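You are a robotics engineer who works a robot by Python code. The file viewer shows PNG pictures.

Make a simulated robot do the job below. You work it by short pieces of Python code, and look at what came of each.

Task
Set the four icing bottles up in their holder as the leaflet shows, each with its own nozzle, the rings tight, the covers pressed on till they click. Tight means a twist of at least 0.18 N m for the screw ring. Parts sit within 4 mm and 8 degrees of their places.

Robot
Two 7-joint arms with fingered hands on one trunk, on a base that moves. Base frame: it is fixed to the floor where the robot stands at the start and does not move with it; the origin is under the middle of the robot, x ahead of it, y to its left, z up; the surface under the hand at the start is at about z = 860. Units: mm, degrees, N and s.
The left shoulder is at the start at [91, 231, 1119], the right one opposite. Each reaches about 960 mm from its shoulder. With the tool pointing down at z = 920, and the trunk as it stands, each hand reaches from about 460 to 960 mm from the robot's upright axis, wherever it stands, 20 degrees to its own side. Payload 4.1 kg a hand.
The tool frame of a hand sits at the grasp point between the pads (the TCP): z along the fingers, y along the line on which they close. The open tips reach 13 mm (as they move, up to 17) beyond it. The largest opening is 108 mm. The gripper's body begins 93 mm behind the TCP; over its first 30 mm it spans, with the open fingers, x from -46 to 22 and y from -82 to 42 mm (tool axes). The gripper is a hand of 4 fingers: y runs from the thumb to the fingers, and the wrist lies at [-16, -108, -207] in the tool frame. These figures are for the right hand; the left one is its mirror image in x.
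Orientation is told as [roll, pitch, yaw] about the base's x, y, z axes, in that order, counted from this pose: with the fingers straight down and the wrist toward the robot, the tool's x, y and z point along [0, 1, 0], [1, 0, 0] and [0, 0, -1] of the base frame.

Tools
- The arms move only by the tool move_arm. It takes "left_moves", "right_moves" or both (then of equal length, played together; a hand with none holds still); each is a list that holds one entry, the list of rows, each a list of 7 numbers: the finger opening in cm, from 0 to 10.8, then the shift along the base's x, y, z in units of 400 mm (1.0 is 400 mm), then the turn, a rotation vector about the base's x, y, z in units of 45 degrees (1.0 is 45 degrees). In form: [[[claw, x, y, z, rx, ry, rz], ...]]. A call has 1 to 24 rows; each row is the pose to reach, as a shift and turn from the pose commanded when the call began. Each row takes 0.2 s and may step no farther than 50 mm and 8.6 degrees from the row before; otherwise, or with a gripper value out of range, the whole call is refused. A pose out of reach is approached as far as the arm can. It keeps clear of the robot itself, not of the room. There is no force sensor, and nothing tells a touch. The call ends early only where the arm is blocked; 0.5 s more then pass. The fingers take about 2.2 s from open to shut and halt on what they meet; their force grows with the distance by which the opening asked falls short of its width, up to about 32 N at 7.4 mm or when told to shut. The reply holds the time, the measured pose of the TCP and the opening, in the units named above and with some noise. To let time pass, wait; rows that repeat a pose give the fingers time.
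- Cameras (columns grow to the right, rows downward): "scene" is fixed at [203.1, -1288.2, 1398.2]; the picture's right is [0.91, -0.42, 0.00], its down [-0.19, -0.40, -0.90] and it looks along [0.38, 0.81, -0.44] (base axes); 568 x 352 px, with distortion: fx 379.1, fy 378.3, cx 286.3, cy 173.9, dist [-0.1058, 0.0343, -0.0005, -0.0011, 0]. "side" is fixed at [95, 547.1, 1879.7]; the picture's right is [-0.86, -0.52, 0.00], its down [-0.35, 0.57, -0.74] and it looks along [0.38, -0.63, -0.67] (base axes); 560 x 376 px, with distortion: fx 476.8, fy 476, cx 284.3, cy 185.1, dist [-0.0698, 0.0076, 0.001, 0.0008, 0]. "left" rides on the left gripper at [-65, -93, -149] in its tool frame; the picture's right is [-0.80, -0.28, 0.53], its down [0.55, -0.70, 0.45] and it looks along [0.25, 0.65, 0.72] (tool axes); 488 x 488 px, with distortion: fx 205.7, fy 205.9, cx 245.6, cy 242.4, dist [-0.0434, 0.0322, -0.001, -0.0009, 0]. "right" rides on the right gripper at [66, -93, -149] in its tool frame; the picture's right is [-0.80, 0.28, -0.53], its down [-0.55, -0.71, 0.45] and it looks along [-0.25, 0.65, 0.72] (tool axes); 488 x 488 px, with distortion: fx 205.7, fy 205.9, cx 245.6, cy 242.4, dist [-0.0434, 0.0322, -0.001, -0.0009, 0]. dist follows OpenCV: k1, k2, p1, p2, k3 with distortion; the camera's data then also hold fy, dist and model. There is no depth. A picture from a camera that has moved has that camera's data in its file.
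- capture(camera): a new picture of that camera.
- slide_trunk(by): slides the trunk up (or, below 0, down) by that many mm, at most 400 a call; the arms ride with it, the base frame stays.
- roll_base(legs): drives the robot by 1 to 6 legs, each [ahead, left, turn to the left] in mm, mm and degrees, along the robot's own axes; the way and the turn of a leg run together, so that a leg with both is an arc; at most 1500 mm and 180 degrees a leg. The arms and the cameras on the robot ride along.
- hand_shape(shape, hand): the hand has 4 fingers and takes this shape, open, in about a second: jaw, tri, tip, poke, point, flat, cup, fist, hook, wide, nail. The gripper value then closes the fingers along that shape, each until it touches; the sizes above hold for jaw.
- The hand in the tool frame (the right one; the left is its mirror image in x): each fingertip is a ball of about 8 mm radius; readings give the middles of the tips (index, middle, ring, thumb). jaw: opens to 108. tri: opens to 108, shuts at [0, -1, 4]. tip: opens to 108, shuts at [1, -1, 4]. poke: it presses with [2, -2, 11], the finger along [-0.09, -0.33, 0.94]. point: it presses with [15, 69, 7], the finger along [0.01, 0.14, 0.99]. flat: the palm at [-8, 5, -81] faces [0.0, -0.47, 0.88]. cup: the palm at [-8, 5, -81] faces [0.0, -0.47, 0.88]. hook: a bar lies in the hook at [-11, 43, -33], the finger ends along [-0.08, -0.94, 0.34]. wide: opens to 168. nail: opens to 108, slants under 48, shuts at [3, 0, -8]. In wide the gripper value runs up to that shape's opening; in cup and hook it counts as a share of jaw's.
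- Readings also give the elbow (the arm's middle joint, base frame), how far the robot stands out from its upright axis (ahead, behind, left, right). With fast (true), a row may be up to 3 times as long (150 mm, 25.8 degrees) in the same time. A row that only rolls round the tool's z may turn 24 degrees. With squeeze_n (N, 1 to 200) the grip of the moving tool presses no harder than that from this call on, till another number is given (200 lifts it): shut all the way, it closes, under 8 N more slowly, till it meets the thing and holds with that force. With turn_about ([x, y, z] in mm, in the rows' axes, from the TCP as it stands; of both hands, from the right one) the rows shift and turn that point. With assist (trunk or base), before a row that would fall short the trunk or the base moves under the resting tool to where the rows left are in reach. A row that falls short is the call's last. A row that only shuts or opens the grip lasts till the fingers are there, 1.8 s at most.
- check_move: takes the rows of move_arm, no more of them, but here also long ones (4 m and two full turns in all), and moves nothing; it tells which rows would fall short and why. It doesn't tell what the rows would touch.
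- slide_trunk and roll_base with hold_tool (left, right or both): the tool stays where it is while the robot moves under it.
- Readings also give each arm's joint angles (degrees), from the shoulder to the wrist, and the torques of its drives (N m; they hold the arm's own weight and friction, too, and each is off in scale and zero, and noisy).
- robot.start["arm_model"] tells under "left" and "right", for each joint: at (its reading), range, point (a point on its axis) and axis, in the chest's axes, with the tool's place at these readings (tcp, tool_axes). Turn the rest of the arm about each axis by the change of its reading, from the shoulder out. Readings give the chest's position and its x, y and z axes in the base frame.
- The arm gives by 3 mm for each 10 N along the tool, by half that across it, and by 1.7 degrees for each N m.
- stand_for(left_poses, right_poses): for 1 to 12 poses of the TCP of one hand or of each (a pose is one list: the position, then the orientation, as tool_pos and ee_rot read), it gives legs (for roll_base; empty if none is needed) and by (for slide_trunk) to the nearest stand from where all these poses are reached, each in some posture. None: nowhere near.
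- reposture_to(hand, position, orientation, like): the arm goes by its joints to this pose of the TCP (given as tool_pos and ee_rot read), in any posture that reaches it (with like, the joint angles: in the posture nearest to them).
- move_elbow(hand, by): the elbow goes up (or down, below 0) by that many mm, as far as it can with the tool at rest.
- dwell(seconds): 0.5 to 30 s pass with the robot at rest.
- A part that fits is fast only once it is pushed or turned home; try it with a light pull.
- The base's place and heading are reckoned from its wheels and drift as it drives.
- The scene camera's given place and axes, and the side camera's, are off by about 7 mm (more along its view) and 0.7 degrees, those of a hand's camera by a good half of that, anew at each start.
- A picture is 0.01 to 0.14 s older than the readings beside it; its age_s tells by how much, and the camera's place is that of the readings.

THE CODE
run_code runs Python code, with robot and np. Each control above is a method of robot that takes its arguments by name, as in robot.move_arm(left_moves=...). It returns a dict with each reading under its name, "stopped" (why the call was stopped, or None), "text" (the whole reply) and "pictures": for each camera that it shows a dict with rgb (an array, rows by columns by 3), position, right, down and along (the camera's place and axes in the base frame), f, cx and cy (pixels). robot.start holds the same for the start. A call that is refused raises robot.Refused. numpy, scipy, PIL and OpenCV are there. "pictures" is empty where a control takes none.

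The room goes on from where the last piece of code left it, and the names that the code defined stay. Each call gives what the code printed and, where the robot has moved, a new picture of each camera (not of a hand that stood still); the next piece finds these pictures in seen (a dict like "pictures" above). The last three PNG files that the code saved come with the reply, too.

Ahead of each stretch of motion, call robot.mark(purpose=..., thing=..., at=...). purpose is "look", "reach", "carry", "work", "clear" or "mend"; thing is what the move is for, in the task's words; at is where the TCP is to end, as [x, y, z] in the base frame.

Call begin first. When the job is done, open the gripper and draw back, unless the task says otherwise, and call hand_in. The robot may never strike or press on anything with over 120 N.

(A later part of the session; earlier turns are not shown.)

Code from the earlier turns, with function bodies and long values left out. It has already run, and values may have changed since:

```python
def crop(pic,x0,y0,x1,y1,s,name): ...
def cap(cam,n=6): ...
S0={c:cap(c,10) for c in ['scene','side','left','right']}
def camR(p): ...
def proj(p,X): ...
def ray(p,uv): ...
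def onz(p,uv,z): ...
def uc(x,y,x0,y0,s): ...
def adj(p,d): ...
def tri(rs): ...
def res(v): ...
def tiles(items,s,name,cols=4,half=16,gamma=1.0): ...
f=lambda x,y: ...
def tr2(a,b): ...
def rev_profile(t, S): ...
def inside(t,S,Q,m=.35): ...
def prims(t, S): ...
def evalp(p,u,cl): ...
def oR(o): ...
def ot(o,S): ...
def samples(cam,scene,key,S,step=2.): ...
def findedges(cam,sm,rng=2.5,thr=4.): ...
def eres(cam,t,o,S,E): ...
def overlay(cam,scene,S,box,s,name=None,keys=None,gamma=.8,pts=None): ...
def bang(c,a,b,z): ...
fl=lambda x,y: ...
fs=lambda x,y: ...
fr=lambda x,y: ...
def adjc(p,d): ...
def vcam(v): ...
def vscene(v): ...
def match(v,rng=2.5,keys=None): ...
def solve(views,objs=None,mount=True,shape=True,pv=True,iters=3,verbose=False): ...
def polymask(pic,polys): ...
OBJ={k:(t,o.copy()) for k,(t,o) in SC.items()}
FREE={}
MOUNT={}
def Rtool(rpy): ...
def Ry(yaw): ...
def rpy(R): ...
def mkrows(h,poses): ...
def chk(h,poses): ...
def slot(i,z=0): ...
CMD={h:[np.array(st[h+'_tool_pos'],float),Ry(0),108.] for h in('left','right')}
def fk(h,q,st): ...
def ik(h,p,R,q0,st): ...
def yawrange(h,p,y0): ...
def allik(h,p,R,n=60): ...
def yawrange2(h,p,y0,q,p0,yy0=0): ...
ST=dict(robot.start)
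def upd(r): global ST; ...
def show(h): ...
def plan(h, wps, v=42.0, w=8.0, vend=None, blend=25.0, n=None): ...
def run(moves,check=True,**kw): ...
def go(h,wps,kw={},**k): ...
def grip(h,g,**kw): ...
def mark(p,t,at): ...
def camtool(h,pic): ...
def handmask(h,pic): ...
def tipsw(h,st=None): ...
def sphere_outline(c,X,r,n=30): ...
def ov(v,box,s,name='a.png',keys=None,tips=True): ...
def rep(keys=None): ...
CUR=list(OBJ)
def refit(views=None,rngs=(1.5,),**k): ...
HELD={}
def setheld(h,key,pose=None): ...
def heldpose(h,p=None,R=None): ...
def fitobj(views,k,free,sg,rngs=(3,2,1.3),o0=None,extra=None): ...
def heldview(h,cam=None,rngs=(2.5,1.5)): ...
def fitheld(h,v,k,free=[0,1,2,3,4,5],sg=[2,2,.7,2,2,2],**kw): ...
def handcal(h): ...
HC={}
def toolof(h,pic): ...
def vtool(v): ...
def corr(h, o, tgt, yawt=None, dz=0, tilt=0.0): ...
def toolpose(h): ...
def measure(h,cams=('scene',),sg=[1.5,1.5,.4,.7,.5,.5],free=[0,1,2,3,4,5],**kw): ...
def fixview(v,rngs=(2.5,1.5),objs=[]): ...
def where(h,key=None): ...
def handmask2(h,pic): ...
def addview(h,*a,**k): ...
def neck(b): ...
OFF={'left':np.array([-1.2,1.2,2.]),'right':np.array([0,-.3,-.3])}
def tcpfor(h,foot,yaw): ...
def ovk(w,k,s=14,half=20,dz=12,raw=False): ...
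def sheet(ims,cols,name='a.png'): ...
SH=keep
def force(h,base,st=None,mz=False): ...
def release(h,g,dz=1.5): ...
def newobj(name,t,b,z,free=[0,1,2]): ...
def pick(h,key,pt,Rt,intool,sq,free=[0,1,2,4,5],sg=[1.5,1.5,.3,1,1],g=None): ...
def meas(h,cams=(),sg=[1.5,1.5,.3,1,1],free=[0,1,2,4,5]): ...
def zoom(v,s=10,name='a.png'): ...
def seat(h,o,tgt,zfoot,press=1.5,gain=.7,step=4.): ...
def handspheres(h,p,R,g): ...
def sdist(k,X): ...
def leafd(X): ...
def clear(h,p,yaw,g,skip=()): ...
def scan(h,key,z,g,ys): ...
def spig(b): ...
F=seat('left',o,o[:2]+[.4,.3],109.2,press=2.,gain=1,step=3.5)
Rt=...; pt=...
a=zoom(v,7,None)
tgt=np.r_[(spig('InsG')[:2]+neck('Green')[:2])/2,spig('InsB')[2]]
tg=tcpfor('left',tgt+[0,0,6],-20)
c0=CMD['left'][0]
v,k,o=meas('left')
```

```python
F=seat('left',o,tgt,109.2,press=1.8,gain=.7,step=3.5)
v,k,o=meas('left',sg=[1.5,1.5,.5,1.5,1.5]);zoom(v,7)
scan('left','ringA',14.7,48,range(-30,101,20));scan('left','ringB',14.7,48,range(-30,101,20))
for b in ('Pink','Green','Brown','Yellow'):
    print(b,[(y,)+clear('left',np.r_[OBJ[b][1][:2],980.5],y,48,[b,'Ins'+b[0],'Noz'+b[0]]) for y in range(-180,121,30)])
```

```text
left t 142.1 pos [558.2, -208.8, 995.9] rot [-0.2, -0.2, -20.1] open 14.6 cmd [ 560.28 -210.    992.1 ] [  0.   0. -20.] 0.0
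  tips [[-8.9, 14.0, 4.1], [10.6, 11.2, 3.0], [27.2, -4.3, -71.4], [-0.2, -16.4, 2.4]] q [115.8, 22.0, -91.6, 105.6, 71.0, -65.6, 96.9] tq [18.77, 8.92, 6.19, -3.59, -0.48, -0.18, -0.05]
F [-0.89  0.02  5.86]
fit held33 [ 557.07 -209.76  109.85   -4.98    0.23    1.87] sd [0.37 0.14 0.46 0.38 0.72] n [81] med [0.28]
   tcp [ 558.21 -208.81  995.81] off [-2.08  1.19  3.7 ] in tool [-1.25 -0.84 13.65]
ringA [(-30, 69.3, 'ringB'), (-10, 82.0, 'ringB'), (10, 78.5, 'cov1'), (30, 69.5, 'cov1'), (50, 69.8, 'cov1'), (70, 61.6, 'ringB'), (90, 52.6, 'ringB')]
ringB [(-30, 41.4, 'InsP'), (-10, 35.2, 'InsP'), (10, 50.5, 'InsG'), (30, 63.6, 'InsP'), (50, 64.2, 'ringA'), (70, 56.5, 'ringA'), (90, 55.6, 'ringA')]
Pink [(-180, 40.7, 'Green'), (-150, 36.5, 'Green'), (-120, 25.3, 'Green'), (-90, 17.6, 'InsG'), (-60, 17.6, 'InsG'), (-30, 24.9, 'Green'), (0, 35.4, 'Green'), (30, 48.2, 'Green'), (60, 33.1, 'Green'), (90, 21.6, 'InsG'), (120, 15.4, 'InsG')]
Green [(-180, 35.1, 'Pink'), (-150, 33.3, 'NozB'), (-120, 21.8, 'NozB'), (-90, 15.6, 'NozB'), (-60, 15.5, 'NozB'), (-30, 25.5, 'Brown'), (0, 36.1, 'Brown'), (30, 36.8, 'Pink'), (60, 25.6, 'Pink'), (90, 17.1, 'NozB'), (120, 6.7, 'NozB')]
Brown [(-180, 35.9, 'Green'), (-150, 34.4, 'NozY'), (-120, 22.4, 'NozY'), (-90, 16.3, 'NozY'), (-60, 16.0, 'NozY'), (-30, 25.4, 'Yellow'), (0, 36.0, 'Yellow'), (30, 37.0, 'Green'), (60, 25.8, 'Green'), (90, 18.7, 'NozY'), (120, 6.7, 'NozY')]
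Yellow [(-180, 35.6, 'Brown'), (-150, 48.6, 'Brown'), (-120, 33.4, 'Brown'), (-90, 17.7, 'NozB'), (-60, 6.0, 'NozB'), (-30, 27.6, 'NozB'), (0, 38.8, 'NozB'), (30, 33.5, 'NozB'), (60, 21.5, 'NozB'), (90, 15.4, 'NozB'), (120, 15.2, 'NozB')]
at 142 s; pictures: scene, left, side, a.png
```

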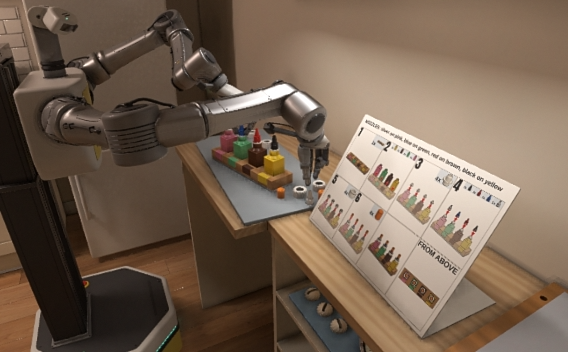

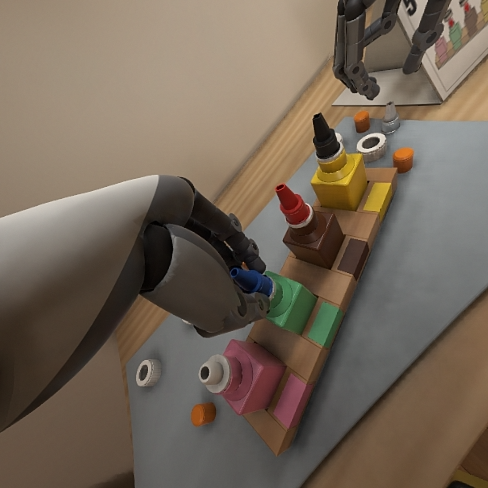

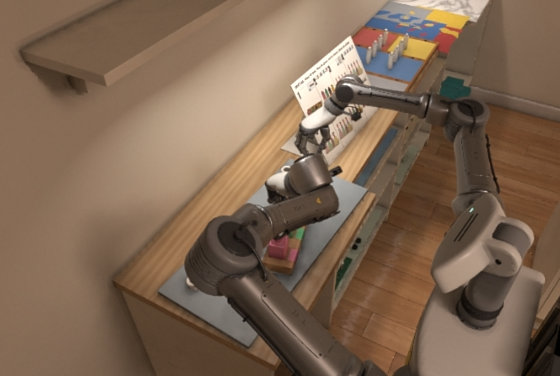

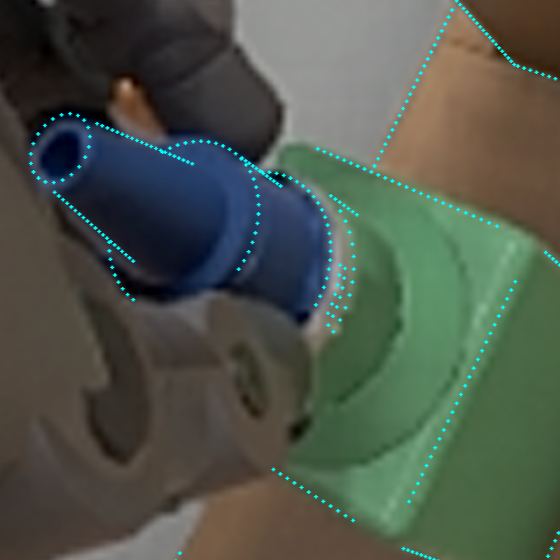

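```python
def simcam(h,p,yaw):
    R=Ry(yaw);pic=dict(S0[h]);pic['position']=np.array(p)+R@HC[h][1];pic['right'],pic['down'],pic['along']=HC[h][0]@R.T
    return adjc(pic,MOUNT[h])
o=OBJ['ringA'][1]
for y in(-50,-65,-80):
    for z in (930,960): print(y,z,proj(simcam('left',[o[0],o[1],z],y),[spig('InsP'),spig('InsP')+[0,0,45]]).round().tolist())
release('left',30)
newobj('NozG','noz','InsG',109.4)
c0=CMD['left'][0];tg=np.r_[o[:2],960]-OFF['left']
mark('reach','screw ring for the pink bottle',tg)
go('left',[(c0+[0,0,64],None,None),([tg[0]-25,-20,1030],-55,44),(tg,-65,48)],v=44,blend=18)
v,pt,Rt=where('left','ringA')
vr,ptr,Rtr=where('right','nsilver')
for y in (45,55,62,70): print(y,[clear('right',np.r_[OBJ['nsilver'][1][:2],SH['z0']+z],y,g,['nsilver']) for z,g in ((15.5,26),(27,20),(30,20))])
```

```text
-50 930 [[680.0, -241.0], [1794.0, -2136.0]]
-50 960 [[561.0, -43.0], [820.0, -468.0]]
-65 930 [[415.0, -50.0], [468.0, -316.0]]
-65 960 [[406.0, 21.0], [424.0, -104.0]]
-80 930 [[320.0, 13.0], [306.0, -89.0]]
-80 960 [[328.0, 54.0], [316.0, -13.0]]
left t 146.2 pos [679.1, 40.9, 960.6] rot [-0.1, 0.0, -64.8] open 46.6 cmd [682.68  40.22 958.4 ] [  0.   0. -65.] 48.0
  tips [[-10.3, 30.9, 3.5], [8.8, 31.1, 4.7], [27.1, -8.5, -60.1], [2.5, -32.0, 2.9]] q [94.4, 52.2, -82.8, 100.2, 101.3, -46.0, 1.7] tq [25.84, 6.34, 9.73, -2.05, -0.82, 0.7, 0.12]
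ringA in tool [ 2.7  -0.73 87.19] tcp [678.95  40.39 959.5 ] cmd [682.68  40.22 958.4 ]
nsilver in tool [-0.66 -0.84 77.54] tcp [ 640.11 -508.39  949.84] cmd [ 640.33 -508.61  950.  ]
45 [(-2.6, 'cov4'), (2.0, 'cov4'), (3.0, 'cov4')]
55 [(0.1, 'ringD'), (4.0, 'cov4'), (4.9, 'cov4')]
62 [(-1.6, 'ringD'), (4.3, 'ringD'), (5.4, 'ringD')]
70 [(-2.6, 'ringD'), (4.2, 'ringD'), (5.3, 'ringD')]
at 146 s; pictures: scene, left, side
```

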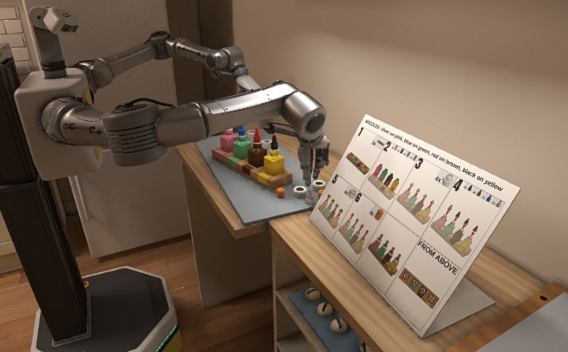

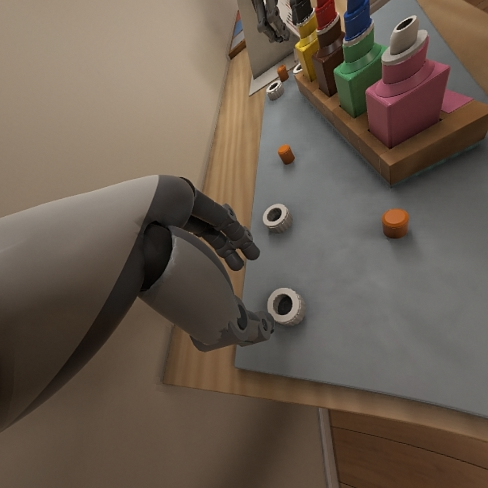

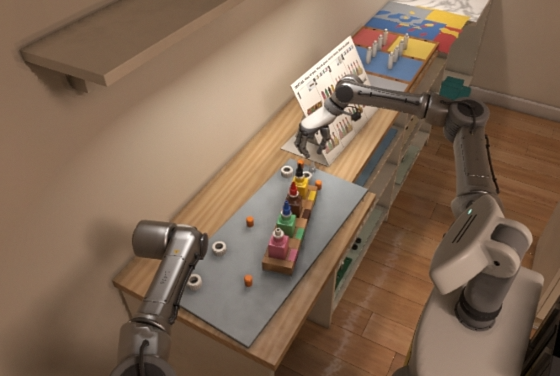

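```python
o=OBJ['nsilver'][1];yaw=54
tg=np.r_[o[:2],SH['z0']+16.5]-Ry(yaw)@[0,.6,0]
print([clear('right',tg+[0,0,z],yaw,23.5,['nsilver']) for z in (0,5,10,20)])
mark('reach','silver nozzle',tg)
go('right',[(tg+[0,0,19]-OFF['right'],yaw,21.5)],v=16)
v,pt,Rt=where('right','nsilver');ov(v,(130,230,290,350),7)
```

```text
[(1.5, 'cov4'), (2.3, 'cov4'), (3.2, 'cov4'), (5.8, 'cov4')]
right t 147.6 pos [638.7, -508.0, 907.5] rot [0.2, 0.2, 54.0] open 22.5 cmd [ 639.74 -509.38  908.1 ] [ 0.  0. 54.] 21.5
  tips [[8.9, 18.2, 4.3], [-9.7, 18.2, 5.6], [-26.3, -7.9, -60.0], [-0.7, -19.4, 2.9]] q [61.6, 85.6, -58.5, 83.2, 122.8, -63.4, -48.4] tq [19.08, 13.15, 10.44, -0.86, -0.26, 0.63, 0.03]
nsilver in tool [-1.84 -0.56 34.28] tcp [ 639.1  -507.65  906.59] cmd [ 639.74 -509.38  908.1 ]
at 148 s; pictures: scene, right, side, a.png
```

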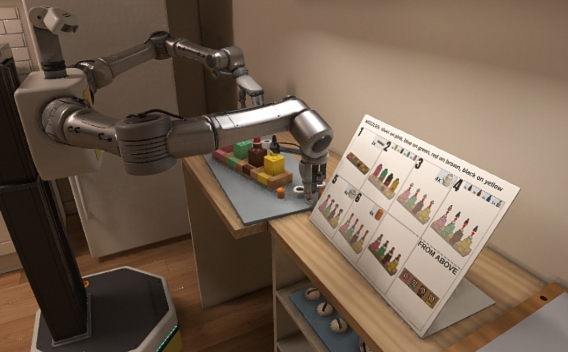

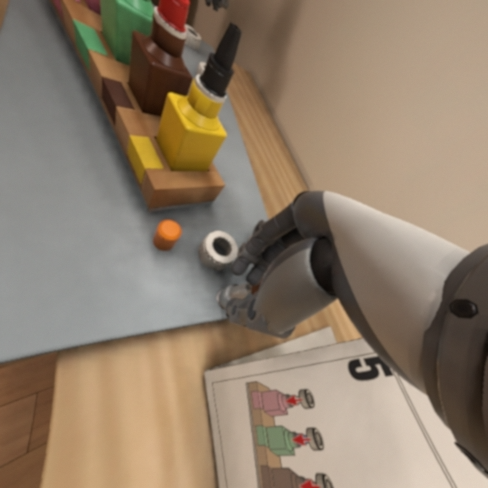

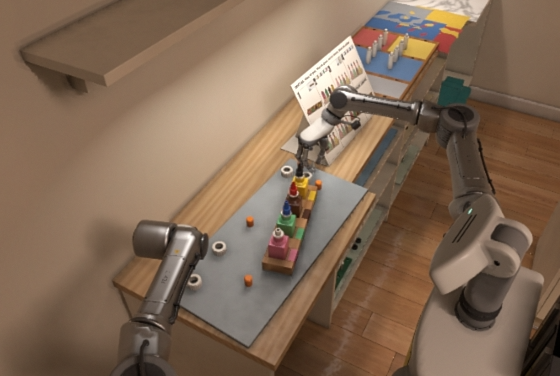

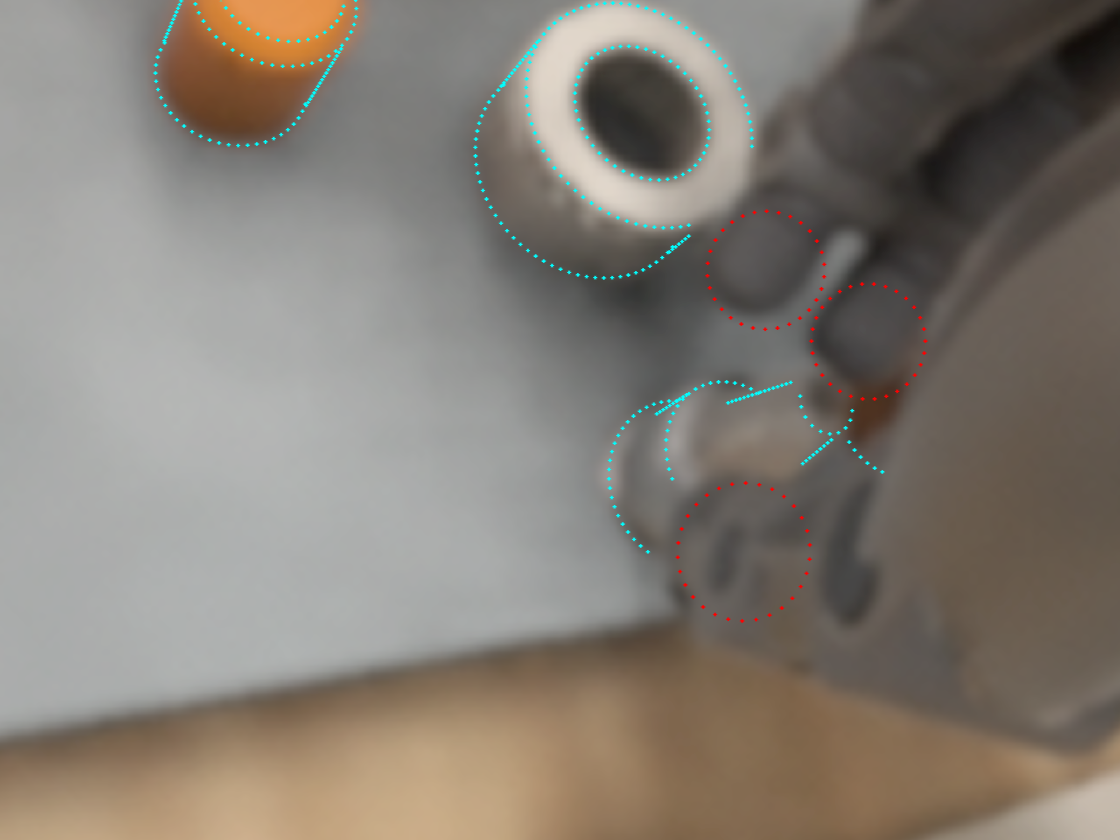

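```python
v,k=pick('right','nsilver',pt,Rt,[-.6,.4,16.],6,sg=[1,1,.3,.7,.7]);ov(v,(130,230,290,350),7);print(vtool(v)[0],OBJ['nsilver'][1])
```

```text
right t 149.3 pos [639.4, -512.9, 889.7] rot [0.2, 0.2, 54.0] open 15.2 cmd [ 640.09 -510.9   889.82] [ 0.  0. 54.] 0
  tips [[9.2, 14.9, 3.9], [-8.8, 14.0, 4.4], [-26.8, -7.8, -61.5], [-0.8, -16.0, 2.9]] q [60.0, 84.8, -58.5, 82.4, 122.7, -62.3, -49.7] tq [18.53, 13.0, 10.6, -0.98, -0.19, 0.65, -0.01]
fit held34 [ 640.9  -508.19    0.11    0.     -0.14   -0.  ] sd [0.39 0.27 0.29 0.52 0.61] n [70] med [0.56]
in tool [ 0.73  2.99 16.98] moved [0.8  1.01]
[ 639.82 -511.01  889.41] [ 640.09 -509.2     0.      0.      0.      0.  ]
at 149 s; pictures: scene, right, side, a.png
```

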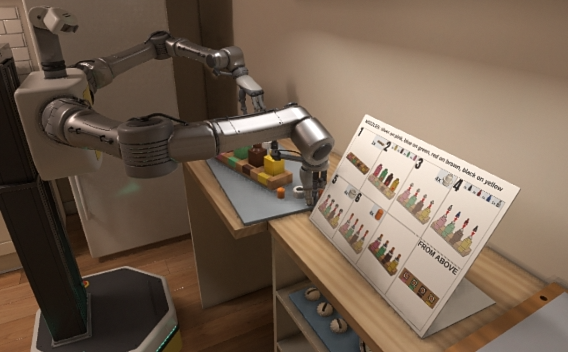

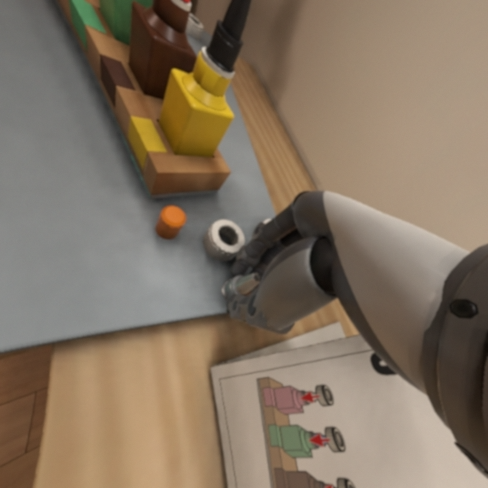

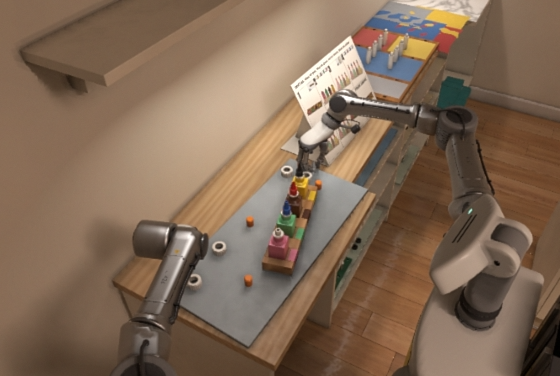

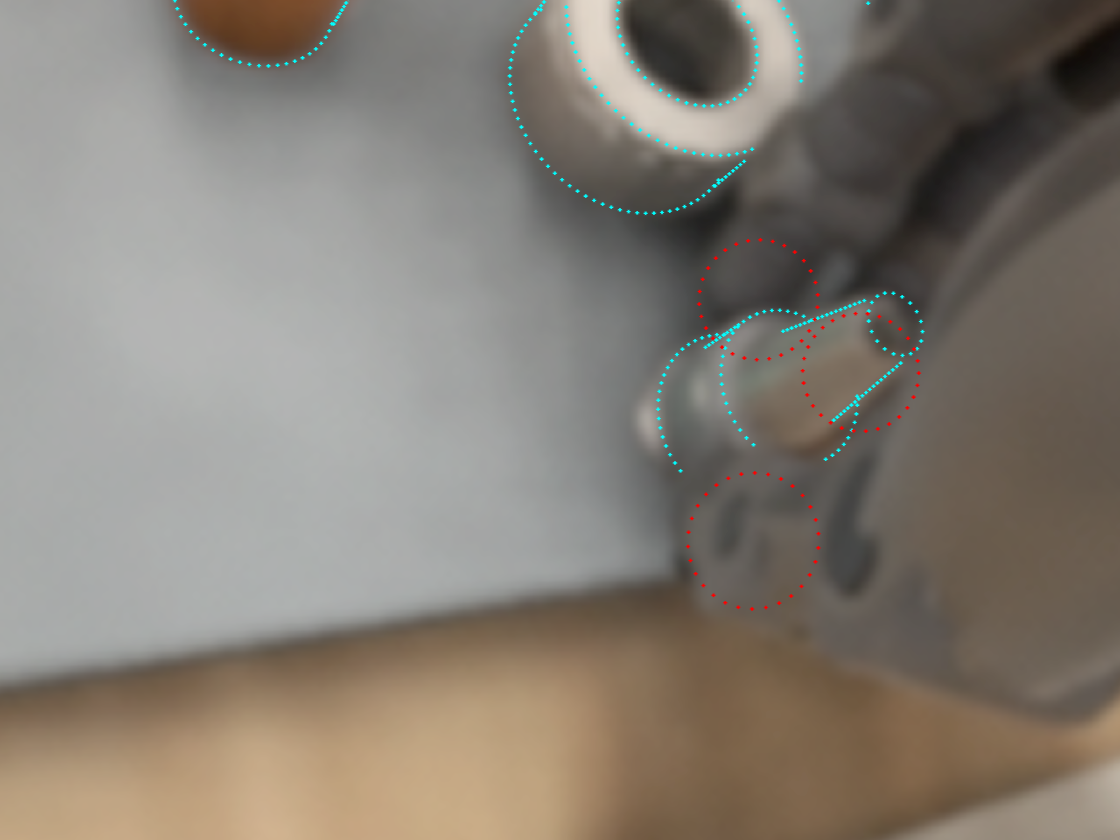

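```python
def circum(h):
    T=np.array(ST[h+'_fingertips'])[[0,1,3],:2];A=2*(T[1:]-T[0]);b=(T[1:]**2).sum(1)-(T[0]**2).sum();c=np.linalg.solve(A,b);return c,np.linalg.norm(T[0]-c)
print(circum('right'));HELD['right']['p'][:2]=[.6,.7];HELD['right']['R']=vtool(v)[1].T
tgt=np.r_[(spig('InsP')[:2]+neck('Pink')[:2])/2,spig('InsB')[2]];print(spig('InsP'),neck('Pink'))
tg=tcpfor('right',tgt+[0,0,6],58);print(clear('right',tg-[0,0,20],58,30,['InsP','Pink']))
mark('carry','silver nozzle',tg-[0,0,19])
c0=CMD['right'][0]
go('right',[(c0+[0,0,70],None,None),([635,-470,1058],55,None),([560,-185,1060],58,None),(tg+[0,0,28],58,None),(tg,None,None)],v=44,blend=20)
v,k=heldview('right');OBJ[k][1][:]=heldpose('right',*vtool(v));print(OBJ[k][1],tgt,circum('right'),vtool(v)[0]-CMD['right'][0])
vl=addview('left',keys=CUR+[k],skip=[k]);fixview(vl)
sheet([ov(v,(170,240,280,350),6,None,tips=False),ov(vl,(350,-10,460,100),6,None,tips=False)],2)
```

```text
(array([0.9 , 0.52]), np.float64(16.60596994391145))
[ 536.58 -134.82  995.29] [ 535.83 -134.64  978.89]
(36.4, 'NozG')
right t 152.8 pos [534.3, -133.2, 1019.9] rot [0.0, 0.2, 57.8] open 13.4 cmd [ 536.34 -135.34 1018.29] [ 0.  0. 58.] 0.0
  tips [[9.0, 14.3, 4.1], [-8.5, 12.7, 4.0], [-27.2, -5.5, -70.5], [-0.8, -16.0, 2.9]] q [83.1, 74.8, -61.6, 132.6, 93.2, -57.7, 22.9] tq [18.1, 5.7, 9.64, -2.74, -1.13, 0.95, -0.01]
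[ 535.35 -132.75  129.92    3.63    0.01   -0.38] [ 536.2  -134.73  995.01] (array([ 1.48, -0.  ]), np.float64(16.158218169059168)) [-0.88  1.71  0.91]
at 153 s; pictures: scene, right, side, a.png
```

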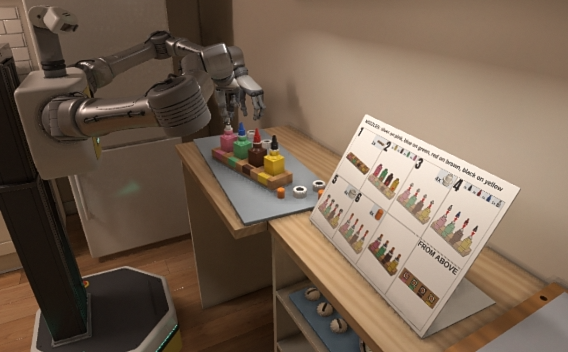

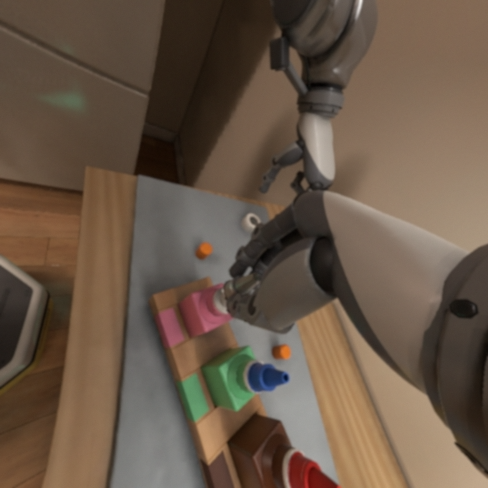

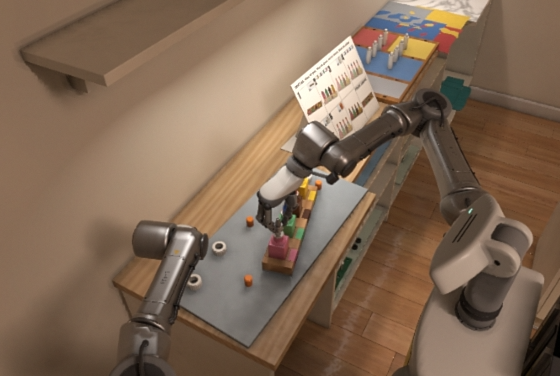

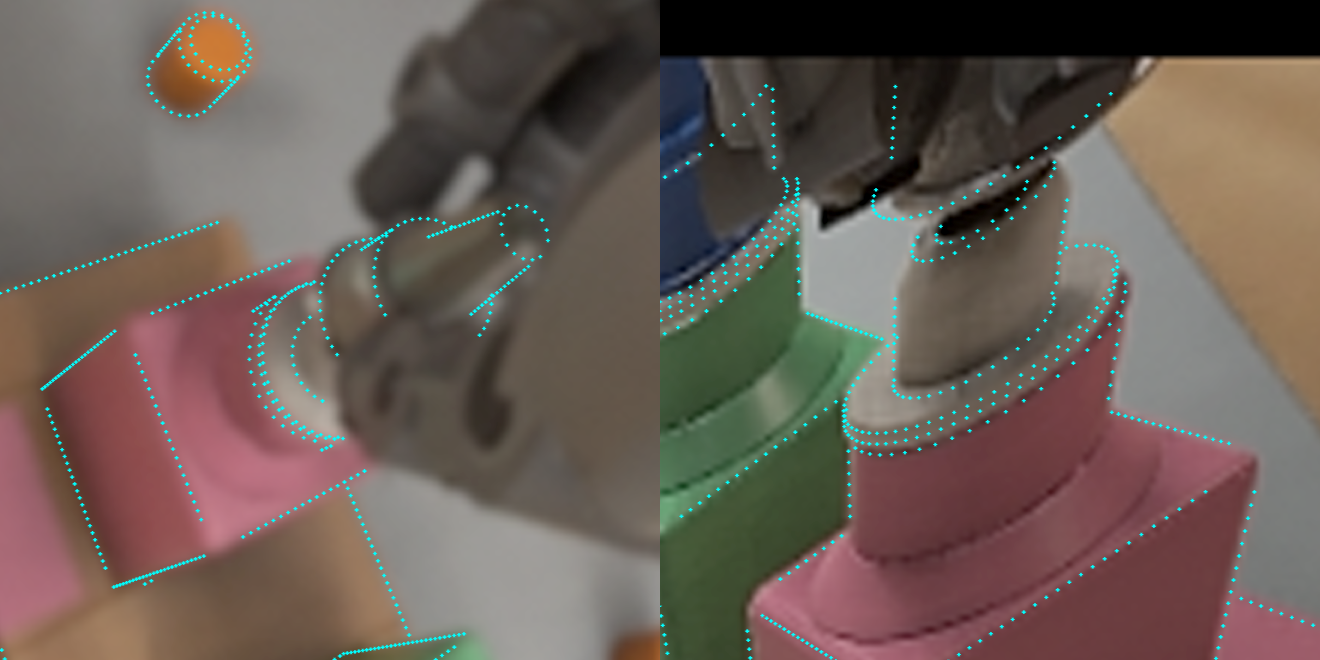

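```python
c0,R0,_=CMD['right']
go('right',[(c0+[.5,-1.2,-5],None,None)],n=3)
v,k=heldview('right');OBJ[k][1][:]=heldpose('right',*vtool(v));o=OBJ[k][1];print(o,tgt,circum('right'),vtool(v)[0]-CMD['right'][0])
vl=addview('left',keys=CUR+[k],skip=[k]);fixview(vl)
sheet([ov(v,(170,240,280,350),6,None,tips=False),ov(vl,(350,-10,460,100),6,None,tips=False)],2)
```

```text
right t 153.7 pos [535.3, -135.6, 1014.1] rot [0.0, 0.2, 57.8] open 13.4 cmd [ 536.84 -136.54 1013.29] [ 0.  0. 58.] 0.0
  tips [[9.0, 14.3, 4.1], [-8.5, 12.7, 4.0], [-27.2, -5.5, -70.5], [-0.8, -16.0, 2.9]] q [82.3, 75.0, -61.8, 132.7, 92.6, -57.3, 22.6] tq [18.06, 6.22, 9.87, -2.09, -1.14, 0.91, 0.02]
[ 536.56 -134.94  123.69    3.63   -0.06   -0.26] [ 536.2  -134.73  995.01] (array([ 1.48, -0.  ]), np.float64(16.158218169059168)) [-0.14  0.74 -0.32]
at 154 s; pictures: scene, right, side, a.png
```

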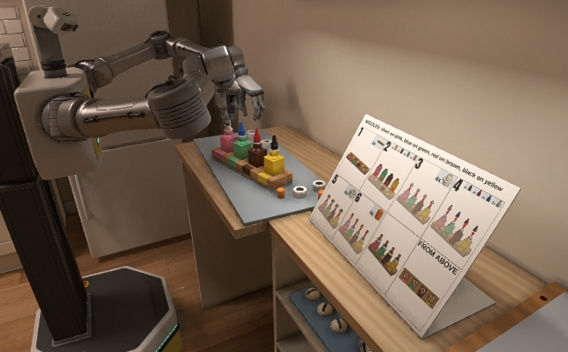

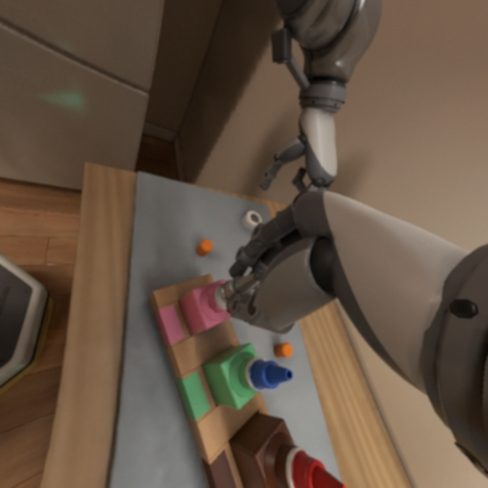

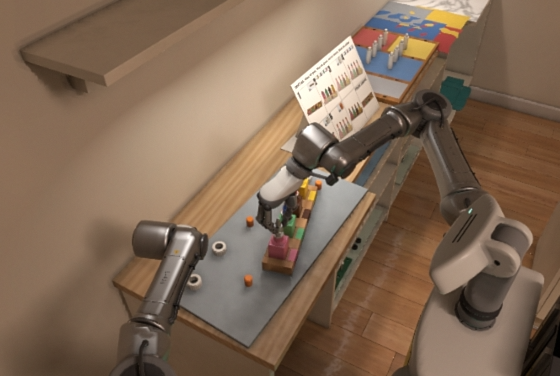

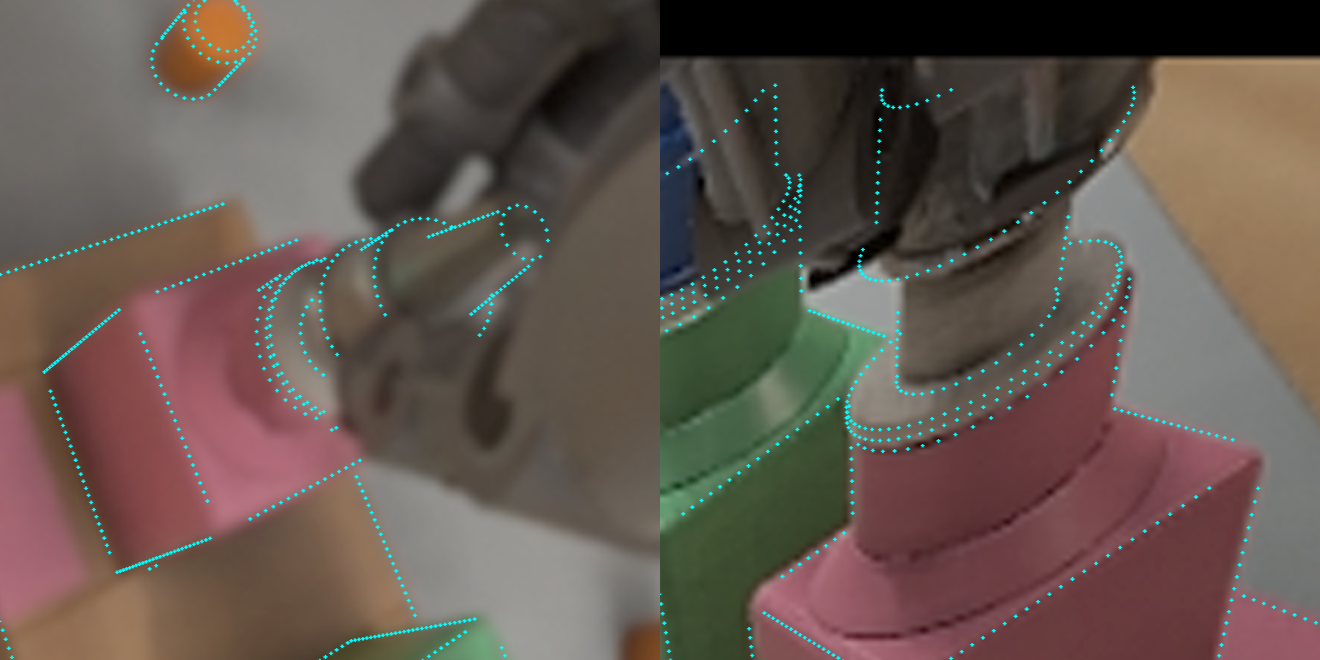

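```python
F=seat('right',o,o[:2]+[.2,0],109.4,press=1.8,gain=1,step=3.5)
v,k=heldview('right');OBJ[k][1][:]=heldpose('right',*vtool(v));o=OBJ[k][1];print(o,vtool(v)[0]-CMD['right'][0])
vl=addview('left',keys=CUR+[k],skip=[k]);fixview(vl)
sheet([ov(v,(170,240,280,350),6,None,tips=False),ov(vl,(350,-10,460,100),6,None,tips=False,keys=[])],2)
scan('right','ringD',14.7,46,range(-15,121,15));scan('right','ringC',14.7,46,range(-15,121,15))
```

```text
right t 155.2 pos [538.6, -136.6, 999.2] rot [-0.1, 0.1, 57.8] open 13.4 cmd [ 537.04 -136.54  997.2 ] [ 0.  0. 58.] 0.0
  tips [[9.0, 14.3, 4.1], [-8.5, 12.7, 4.0], [-27.2, -5.5, -70.5], [-0.8, -16.0, 2.9]] q [80.5, 74.7, -62.6, 133.1, 90.1, -56.2, 22.8] tq [16.46, 5.58, 8.26, -2.16, -0.84, 0.45, -0.11]
F [-0.6   0.19  4.32]
[ 537.94 -135.95  109.47    3.65   -0.02   -0.32] [ 1.03 -0.28  1.56]
ringD [(-15, -3.9, 'cov3'), (0, 2.7, 'cov3'), (15, 3.6, 'ringC'), (30, 3.9, 'ringC'), (45, 8.9, 'ringC'), (60, 16.9, 'ringC'), (75, 12.9, 'hold'), (90, 10.9, 'hold'), (105, 11.8, 'hold'), (120, 5.3, 'cov4')]
ringC [(-15, -0.6, 'NozY'), (0, 0.5, 'NozY'), (15, 4.5, 'ringD'), (30, 11.1, 'cov4'), (45, 2.1, 'cov4'), (60, -2.6, 'cov4'), (75, 0.1, 'cov4'), (90, 8.4, 'cov4'), (105, -3.3, 'leaf'), (120, -19.4, 'leaf')]
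at 155 s; pictures: scene, right, side, a.png
```

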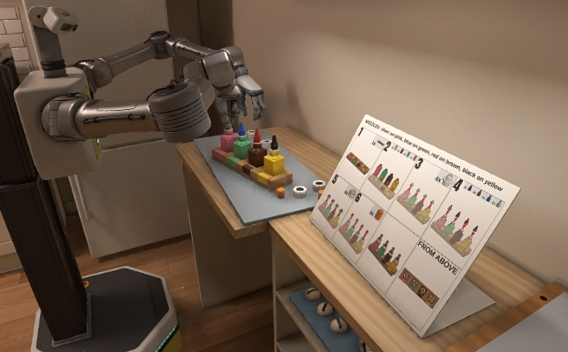

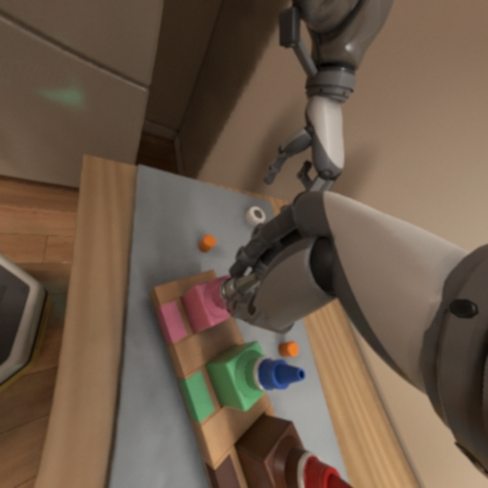

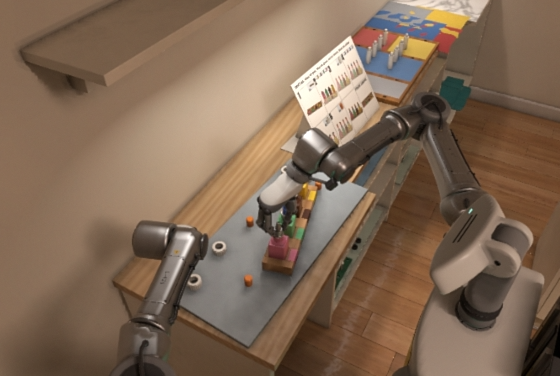

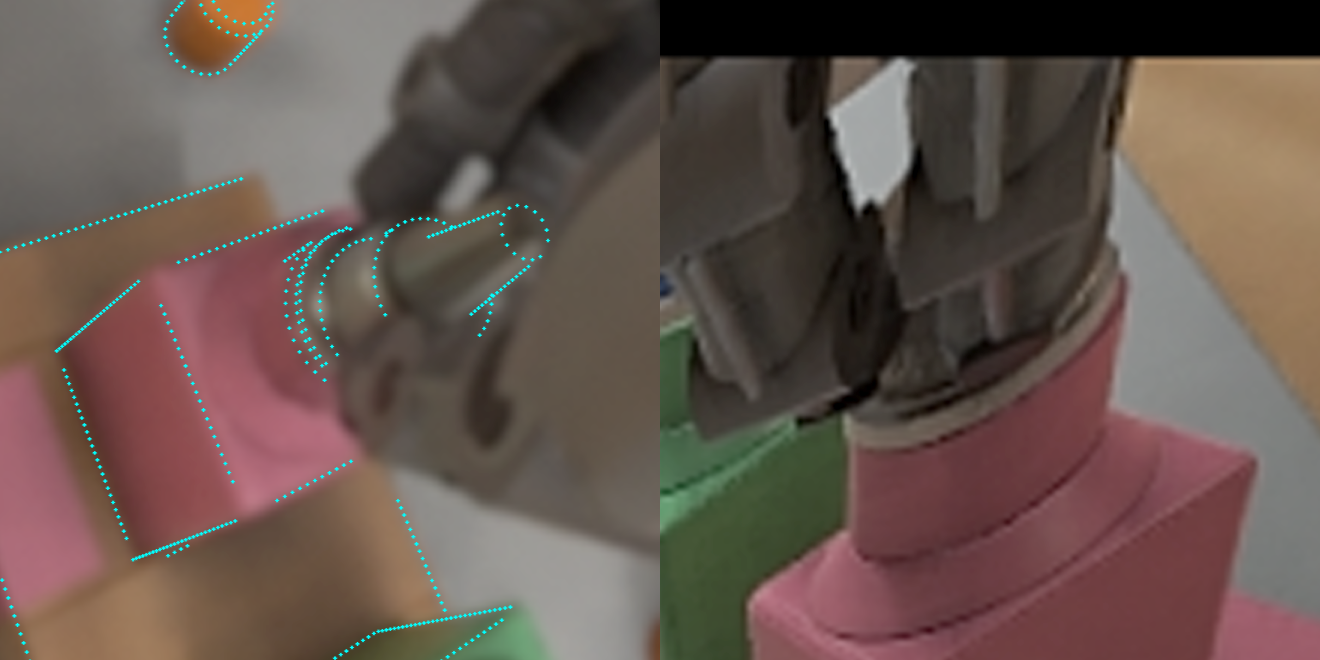

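```python
release('right',30)
newobj('NozP','noz','InsP',109.4)
o=OBJ['ringD'][1];c0=CMD['right'][0];tg=np.r_[o[:2],SH['z0']+14.7]-OFF['right']
mark('reach','screw ring for the yellow bottle',tg)
go('right',[(c0+[0,0,68],None,None),([615,-420,1062],60,44),(tg+[0,0,100],60,46),(tg+[0,0,28],60,46)],v=44,blend=18)
vr,ptr,Rtr=where('right','ringD')
vl=addview('left');sd=refit([vr,vl],(2,1.4));print([(k,OBJ[k][1][:3]) for k in CUR if k[0] in 'Nrc'],SH['z0'],OBJ['hold'][1])
o=OBJ['ringA'][1];tg=np.r_[o[:2],SH['z0']+14.7]-OFF['left']
mark('reach','screw ring for the pink bottle',tg)
go('left',[(tg+[0,0,14],-30,48)],v=30)
v,pt,Rt=where('left','ringA')
```

```text
right t 160.6 pos [635.1, -457.1, 915.6] rot [-0.1, 0.2, 59.9] open 43.1 cmd [ 635.51 -458.42  915.3 ] [ 0.  0. 60.] 46.0
  tips [[9.6, 29.3, 4.4], [-8.9, 30.1, 4.1], [-27.2, -7.4, -59.4], [-3.3, -31.2, 3.5]] q [64.1, 85.1, -59.3, 89.5, 122.3, -63.2, -46.6] tq [19.33, 12.13, 10.8, -1.01, -0.23, 0.63, 0.0]
ringD in tool [-0.76 -1.67 43.32] tcp [ 635.71 -456.78  915.62] cmd [ 635.51 -458.42  915.3 ]
med res [0.24 0.33 0.25 0.25 0.21 0.21 0.21 0.22 0.25 0.22 0.19 0.21 0.24 0.31 0.32 0.26 0.27 0.32 0.33 0.34 0.31 0.32 0.36 0.25 0.33 0.2  0.2  0.19 0.26 0.25 0.25
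 0.26 0.21 0.21 0.25 0.26 0.24 0.28 0.3  0.29 0.35 0.41 0.31 0.31 0.36 0.41 0.27 0.29 0.29 0.28 0.26 0.29 0.28 0.26 0.24 0.29 0.32 0.3  0.38 0.41 0.35 0.37
 0.28 0.37 0.29 0.42 0.28 0.48 0.49]
med res [0.24 0.33 0.25 0.25 0.21 0.21 0.21 0.22 0.25 0.22 0.2  0.21 0.24 0.32 0.32 0.26 0.27 0.32 0.34 0.35 0.31 0.32 0.37 0.25 0.33 0.2  0.2  0.19 0.26 0.25 0.25
 0.26 0.2  0.21 0.25 0.26 0.23 0.26 0.29 0.28 0.37 0.41 0.3  0.3  0.37 0.41 0.27 0.28 0.28 0.28 0.25 0.27 0.27 0.26 0.23 0.28 0.3  0.28 0.38 0.39 0.35 0.35
 0.27 0.35 0.28 0.4  0.26 0.4  0.3 ]
[('cov1', array([563.76, -31.94,   0.  ])), ('cov2', array([ 677.18, -205.75,    0.  ])), ('cov3', array([ 583.52, -444.96,    0.  ])), ('cov4', array([ 681.35, -503.54,    0.  ])), ('ringA', array([680.99,  42.11,   0.  ])), ('ringB', array([693.11, -81.  ,   0.  ])), ('ringC', array([ 702.  , -451.03,    0.  ])), ('ringD', array([ 635.73, -459.06,    0.  ])), ('NozY', array([ 603.89, -358.7 ,  109.84])), ('NozB', array([ 579.77, -283.79,  109.72])), ('NozG', array([ 557.32, -209.23,  109.63])), ('NozP', array([ 538.28, -128.07,  112.24]))] 872.0314248287882 [ 563.04 -248.84    0.    -73.57    0.      0.  ]
left t 162.3 pos [681.0, 41.0, 900.3] rot [-0.3, 0.1, -29.8] open 46.7 cmd [682.69  40.41 899.13] [  0.   0. -30.] 48.0
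  tips [[-10.3, 30.9, 3.5], [8.8, 31.1, 4.7], [27.1, -8.5, -60.1], [2.5, -32.0, 2.9]] q [91.6, 50.5, -92.1, 109.9, 60.4, -49.5, 63.9] tq [24.66, 6.6, 9.97, -1.57, -1.14, 0.27, 0.05]
ringA in tool [ 1.65  0.23 28.22] tcp [680.14  40.86 900.26] cmd [682.69  40.41 899.13]
at 162 s; pictures: scene, right, left, side
```

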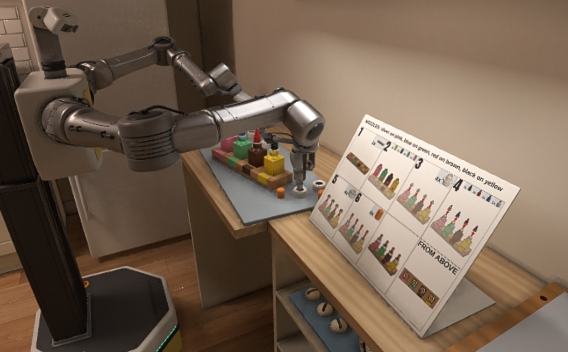

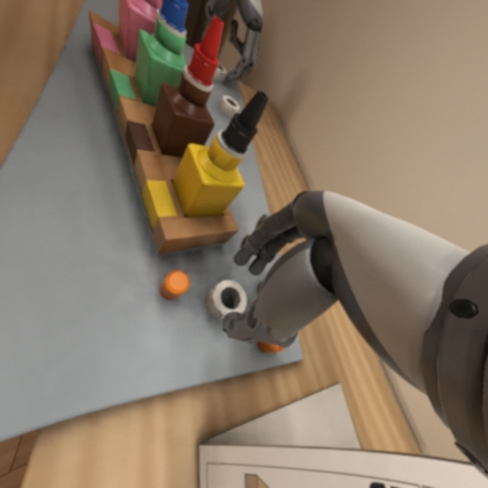

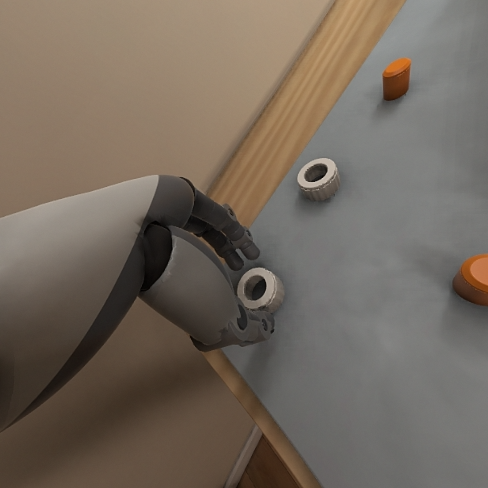

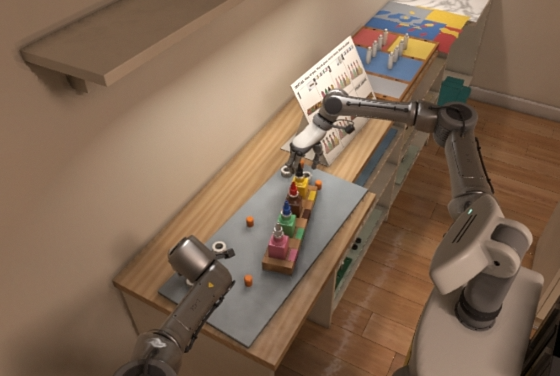

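```python
OBJ['NozP'][1][:3]=[536.4,-134.9,109.6];FREE['NozP']=[]
for k_ in('NozY','NozB','NozG'):FREE[k_]=[0,1]
v,k=pick('left','ringA',pt,Rt,[.3,0,14.5],10);zoom(v,7);print(circum('left'))
P1=np.r_[OBJ['Pink'][1][:2],985]
for y0 in (100,80):
    ys=list(range(y0,-221,-20))
    r=chk('left',[([680,41,1060],Ry(0),0),(P1+[0,0,75],Ry(y0),0)]+[(P1,Ry(y),0) for y in ys]);print(y0,ys,r['text'].split('\n')[0][:300])
```

```text
left t 164.6 pos [681.7, 43.4, 886.8] rot [-0.2, 0.3, -29.8] open 32.4 cmd [683.47  41.43 885.4 ] [  0.   0. -30.] 0
  tips [[-9.5, 23.2, 4.1], [9.0, 22.5, 3.4], [27.0, -7.7, -64.1], [1.3, -23.4, 2.3]] q [90.8, 50.2, -93.4, 109.5, 58.6, -48.3, 64.6] tq [24.2, 7.06, 9.85, -1.57, -1.11, 0.31, 0.05]
fit held38 [682.06  40.4    0.08   0.    -0.82   1.18] sd [0.28 0.16 0.27 0.51 0.4 ] n [120] med [0.23]
in tool [-1.64  1.3  14.41] moved [ 1.08 -1.71]
(array([-1.09,  0.6 ]), np.float64(24.11605390837593))
100 [100, 80, 60, 40, 20, 0, -20, -40, -60, -80, -100, -120, -140, -160, -180, -200, -220] left hand would fall short: row 2, 3, 4, 19 (row 2: the arm would meet the robot's body; short by 11.0 mm and 5.0 degrees; another posture of the arm reaches the last pose; with assist the robot looks for a place from which the rows are in reach)
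80 [80, 60, 40, 20, 0, -20, -40, -60, -80, -100, -120, -140, -160, -180, -200, -220] left hand would fall short: row 18 (row 18: the arm would meet the robot's body; short by 1.0 mm and 181.0 degrees; another posture of the arm reaches the last pose; with assist the robot looks for a place from which the rows are in reach)
at 165 s; pictures: scene, left, side, a.png
```

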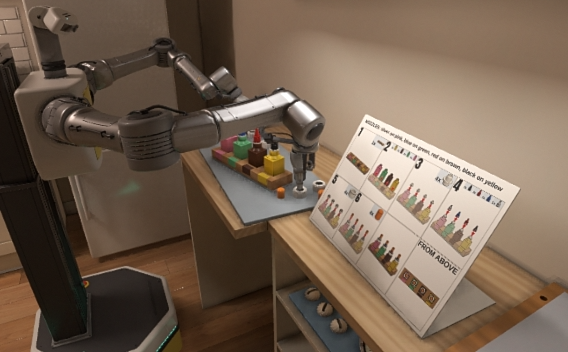

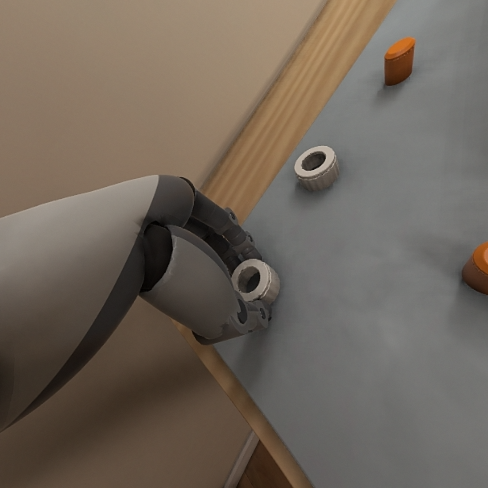

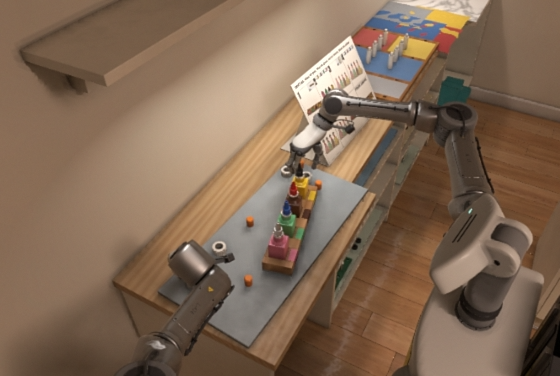

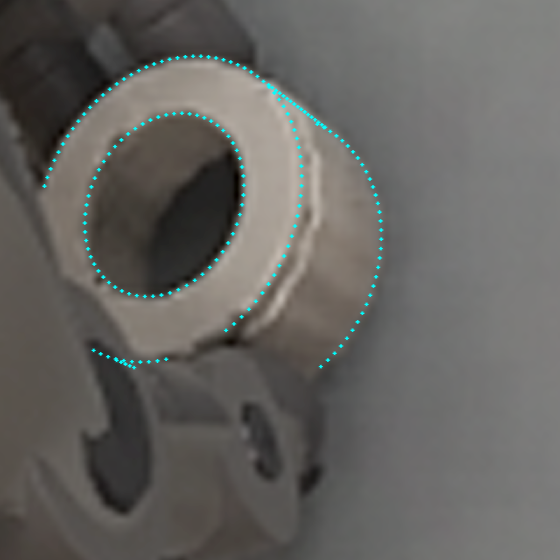

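```python
def axis(b): return np.r_[(OBJ[b][1][:2]+OBJ['Ins'+b[0]][1][:2])/2,SH['z0']]
yaw=75;tg=tcpfor('left',axis('Pink')+[0,0,120],yaw);print(axis('Pink'),clear('left',tg-[0,0,27],yaw,34,['Pink','InsP','NozP']))
mark('carry','screw ring for the pink bottle',tg-[0,0,20])
c0=CMD['left'][0]
go('left',[(c0+[0,0,50],None,None),([600,-50,1060],30,None),(tg+[0,0,52],yaw,None),(tg,None,None)],v=40,blend=12)
v,k,o=meas('left');print(axis('Pink'));ov(v,(200,220,350,370),6,tips=False)
```

```text
[ 536.3  -134.88  872.03] (29.0, 'NozG')
left t 168.7 pos [534.4, -135.3, 1006.4] rot [0.1, -0.2, 75.1] open 31.3 cmd [ 536.08 -137.42 1004.85] [ 0.  0. 75.] 0.0
  tips [[-10.0, 23.8, 4.7], [9.0, 22.5, 3.4], [27.5, -5.2, -70.5], [1.3, -23.4, 2.3]] q [130.3, 8.1, -99.2, 83.3, 121.3, -99.7, 162.1] tq [19.71, 14.19, 5.04, -5.85, -1.05, -0.94, -0.01]
fit held39 [ 537.33 -134.99  120.55  105.02   -0.51   -0.77] sd [0.18 0.29 0.27 0.45 0.51] n [109] med [0.22]
   tcp [ 535.05 -135.33 1006.92] off [-1.03  2.08  2.07] in tool [-2.16  0.88 14.34]
[ 536.3  -134.88  872.03]
at 169 s; pictures: scene, left, side, a.png
```

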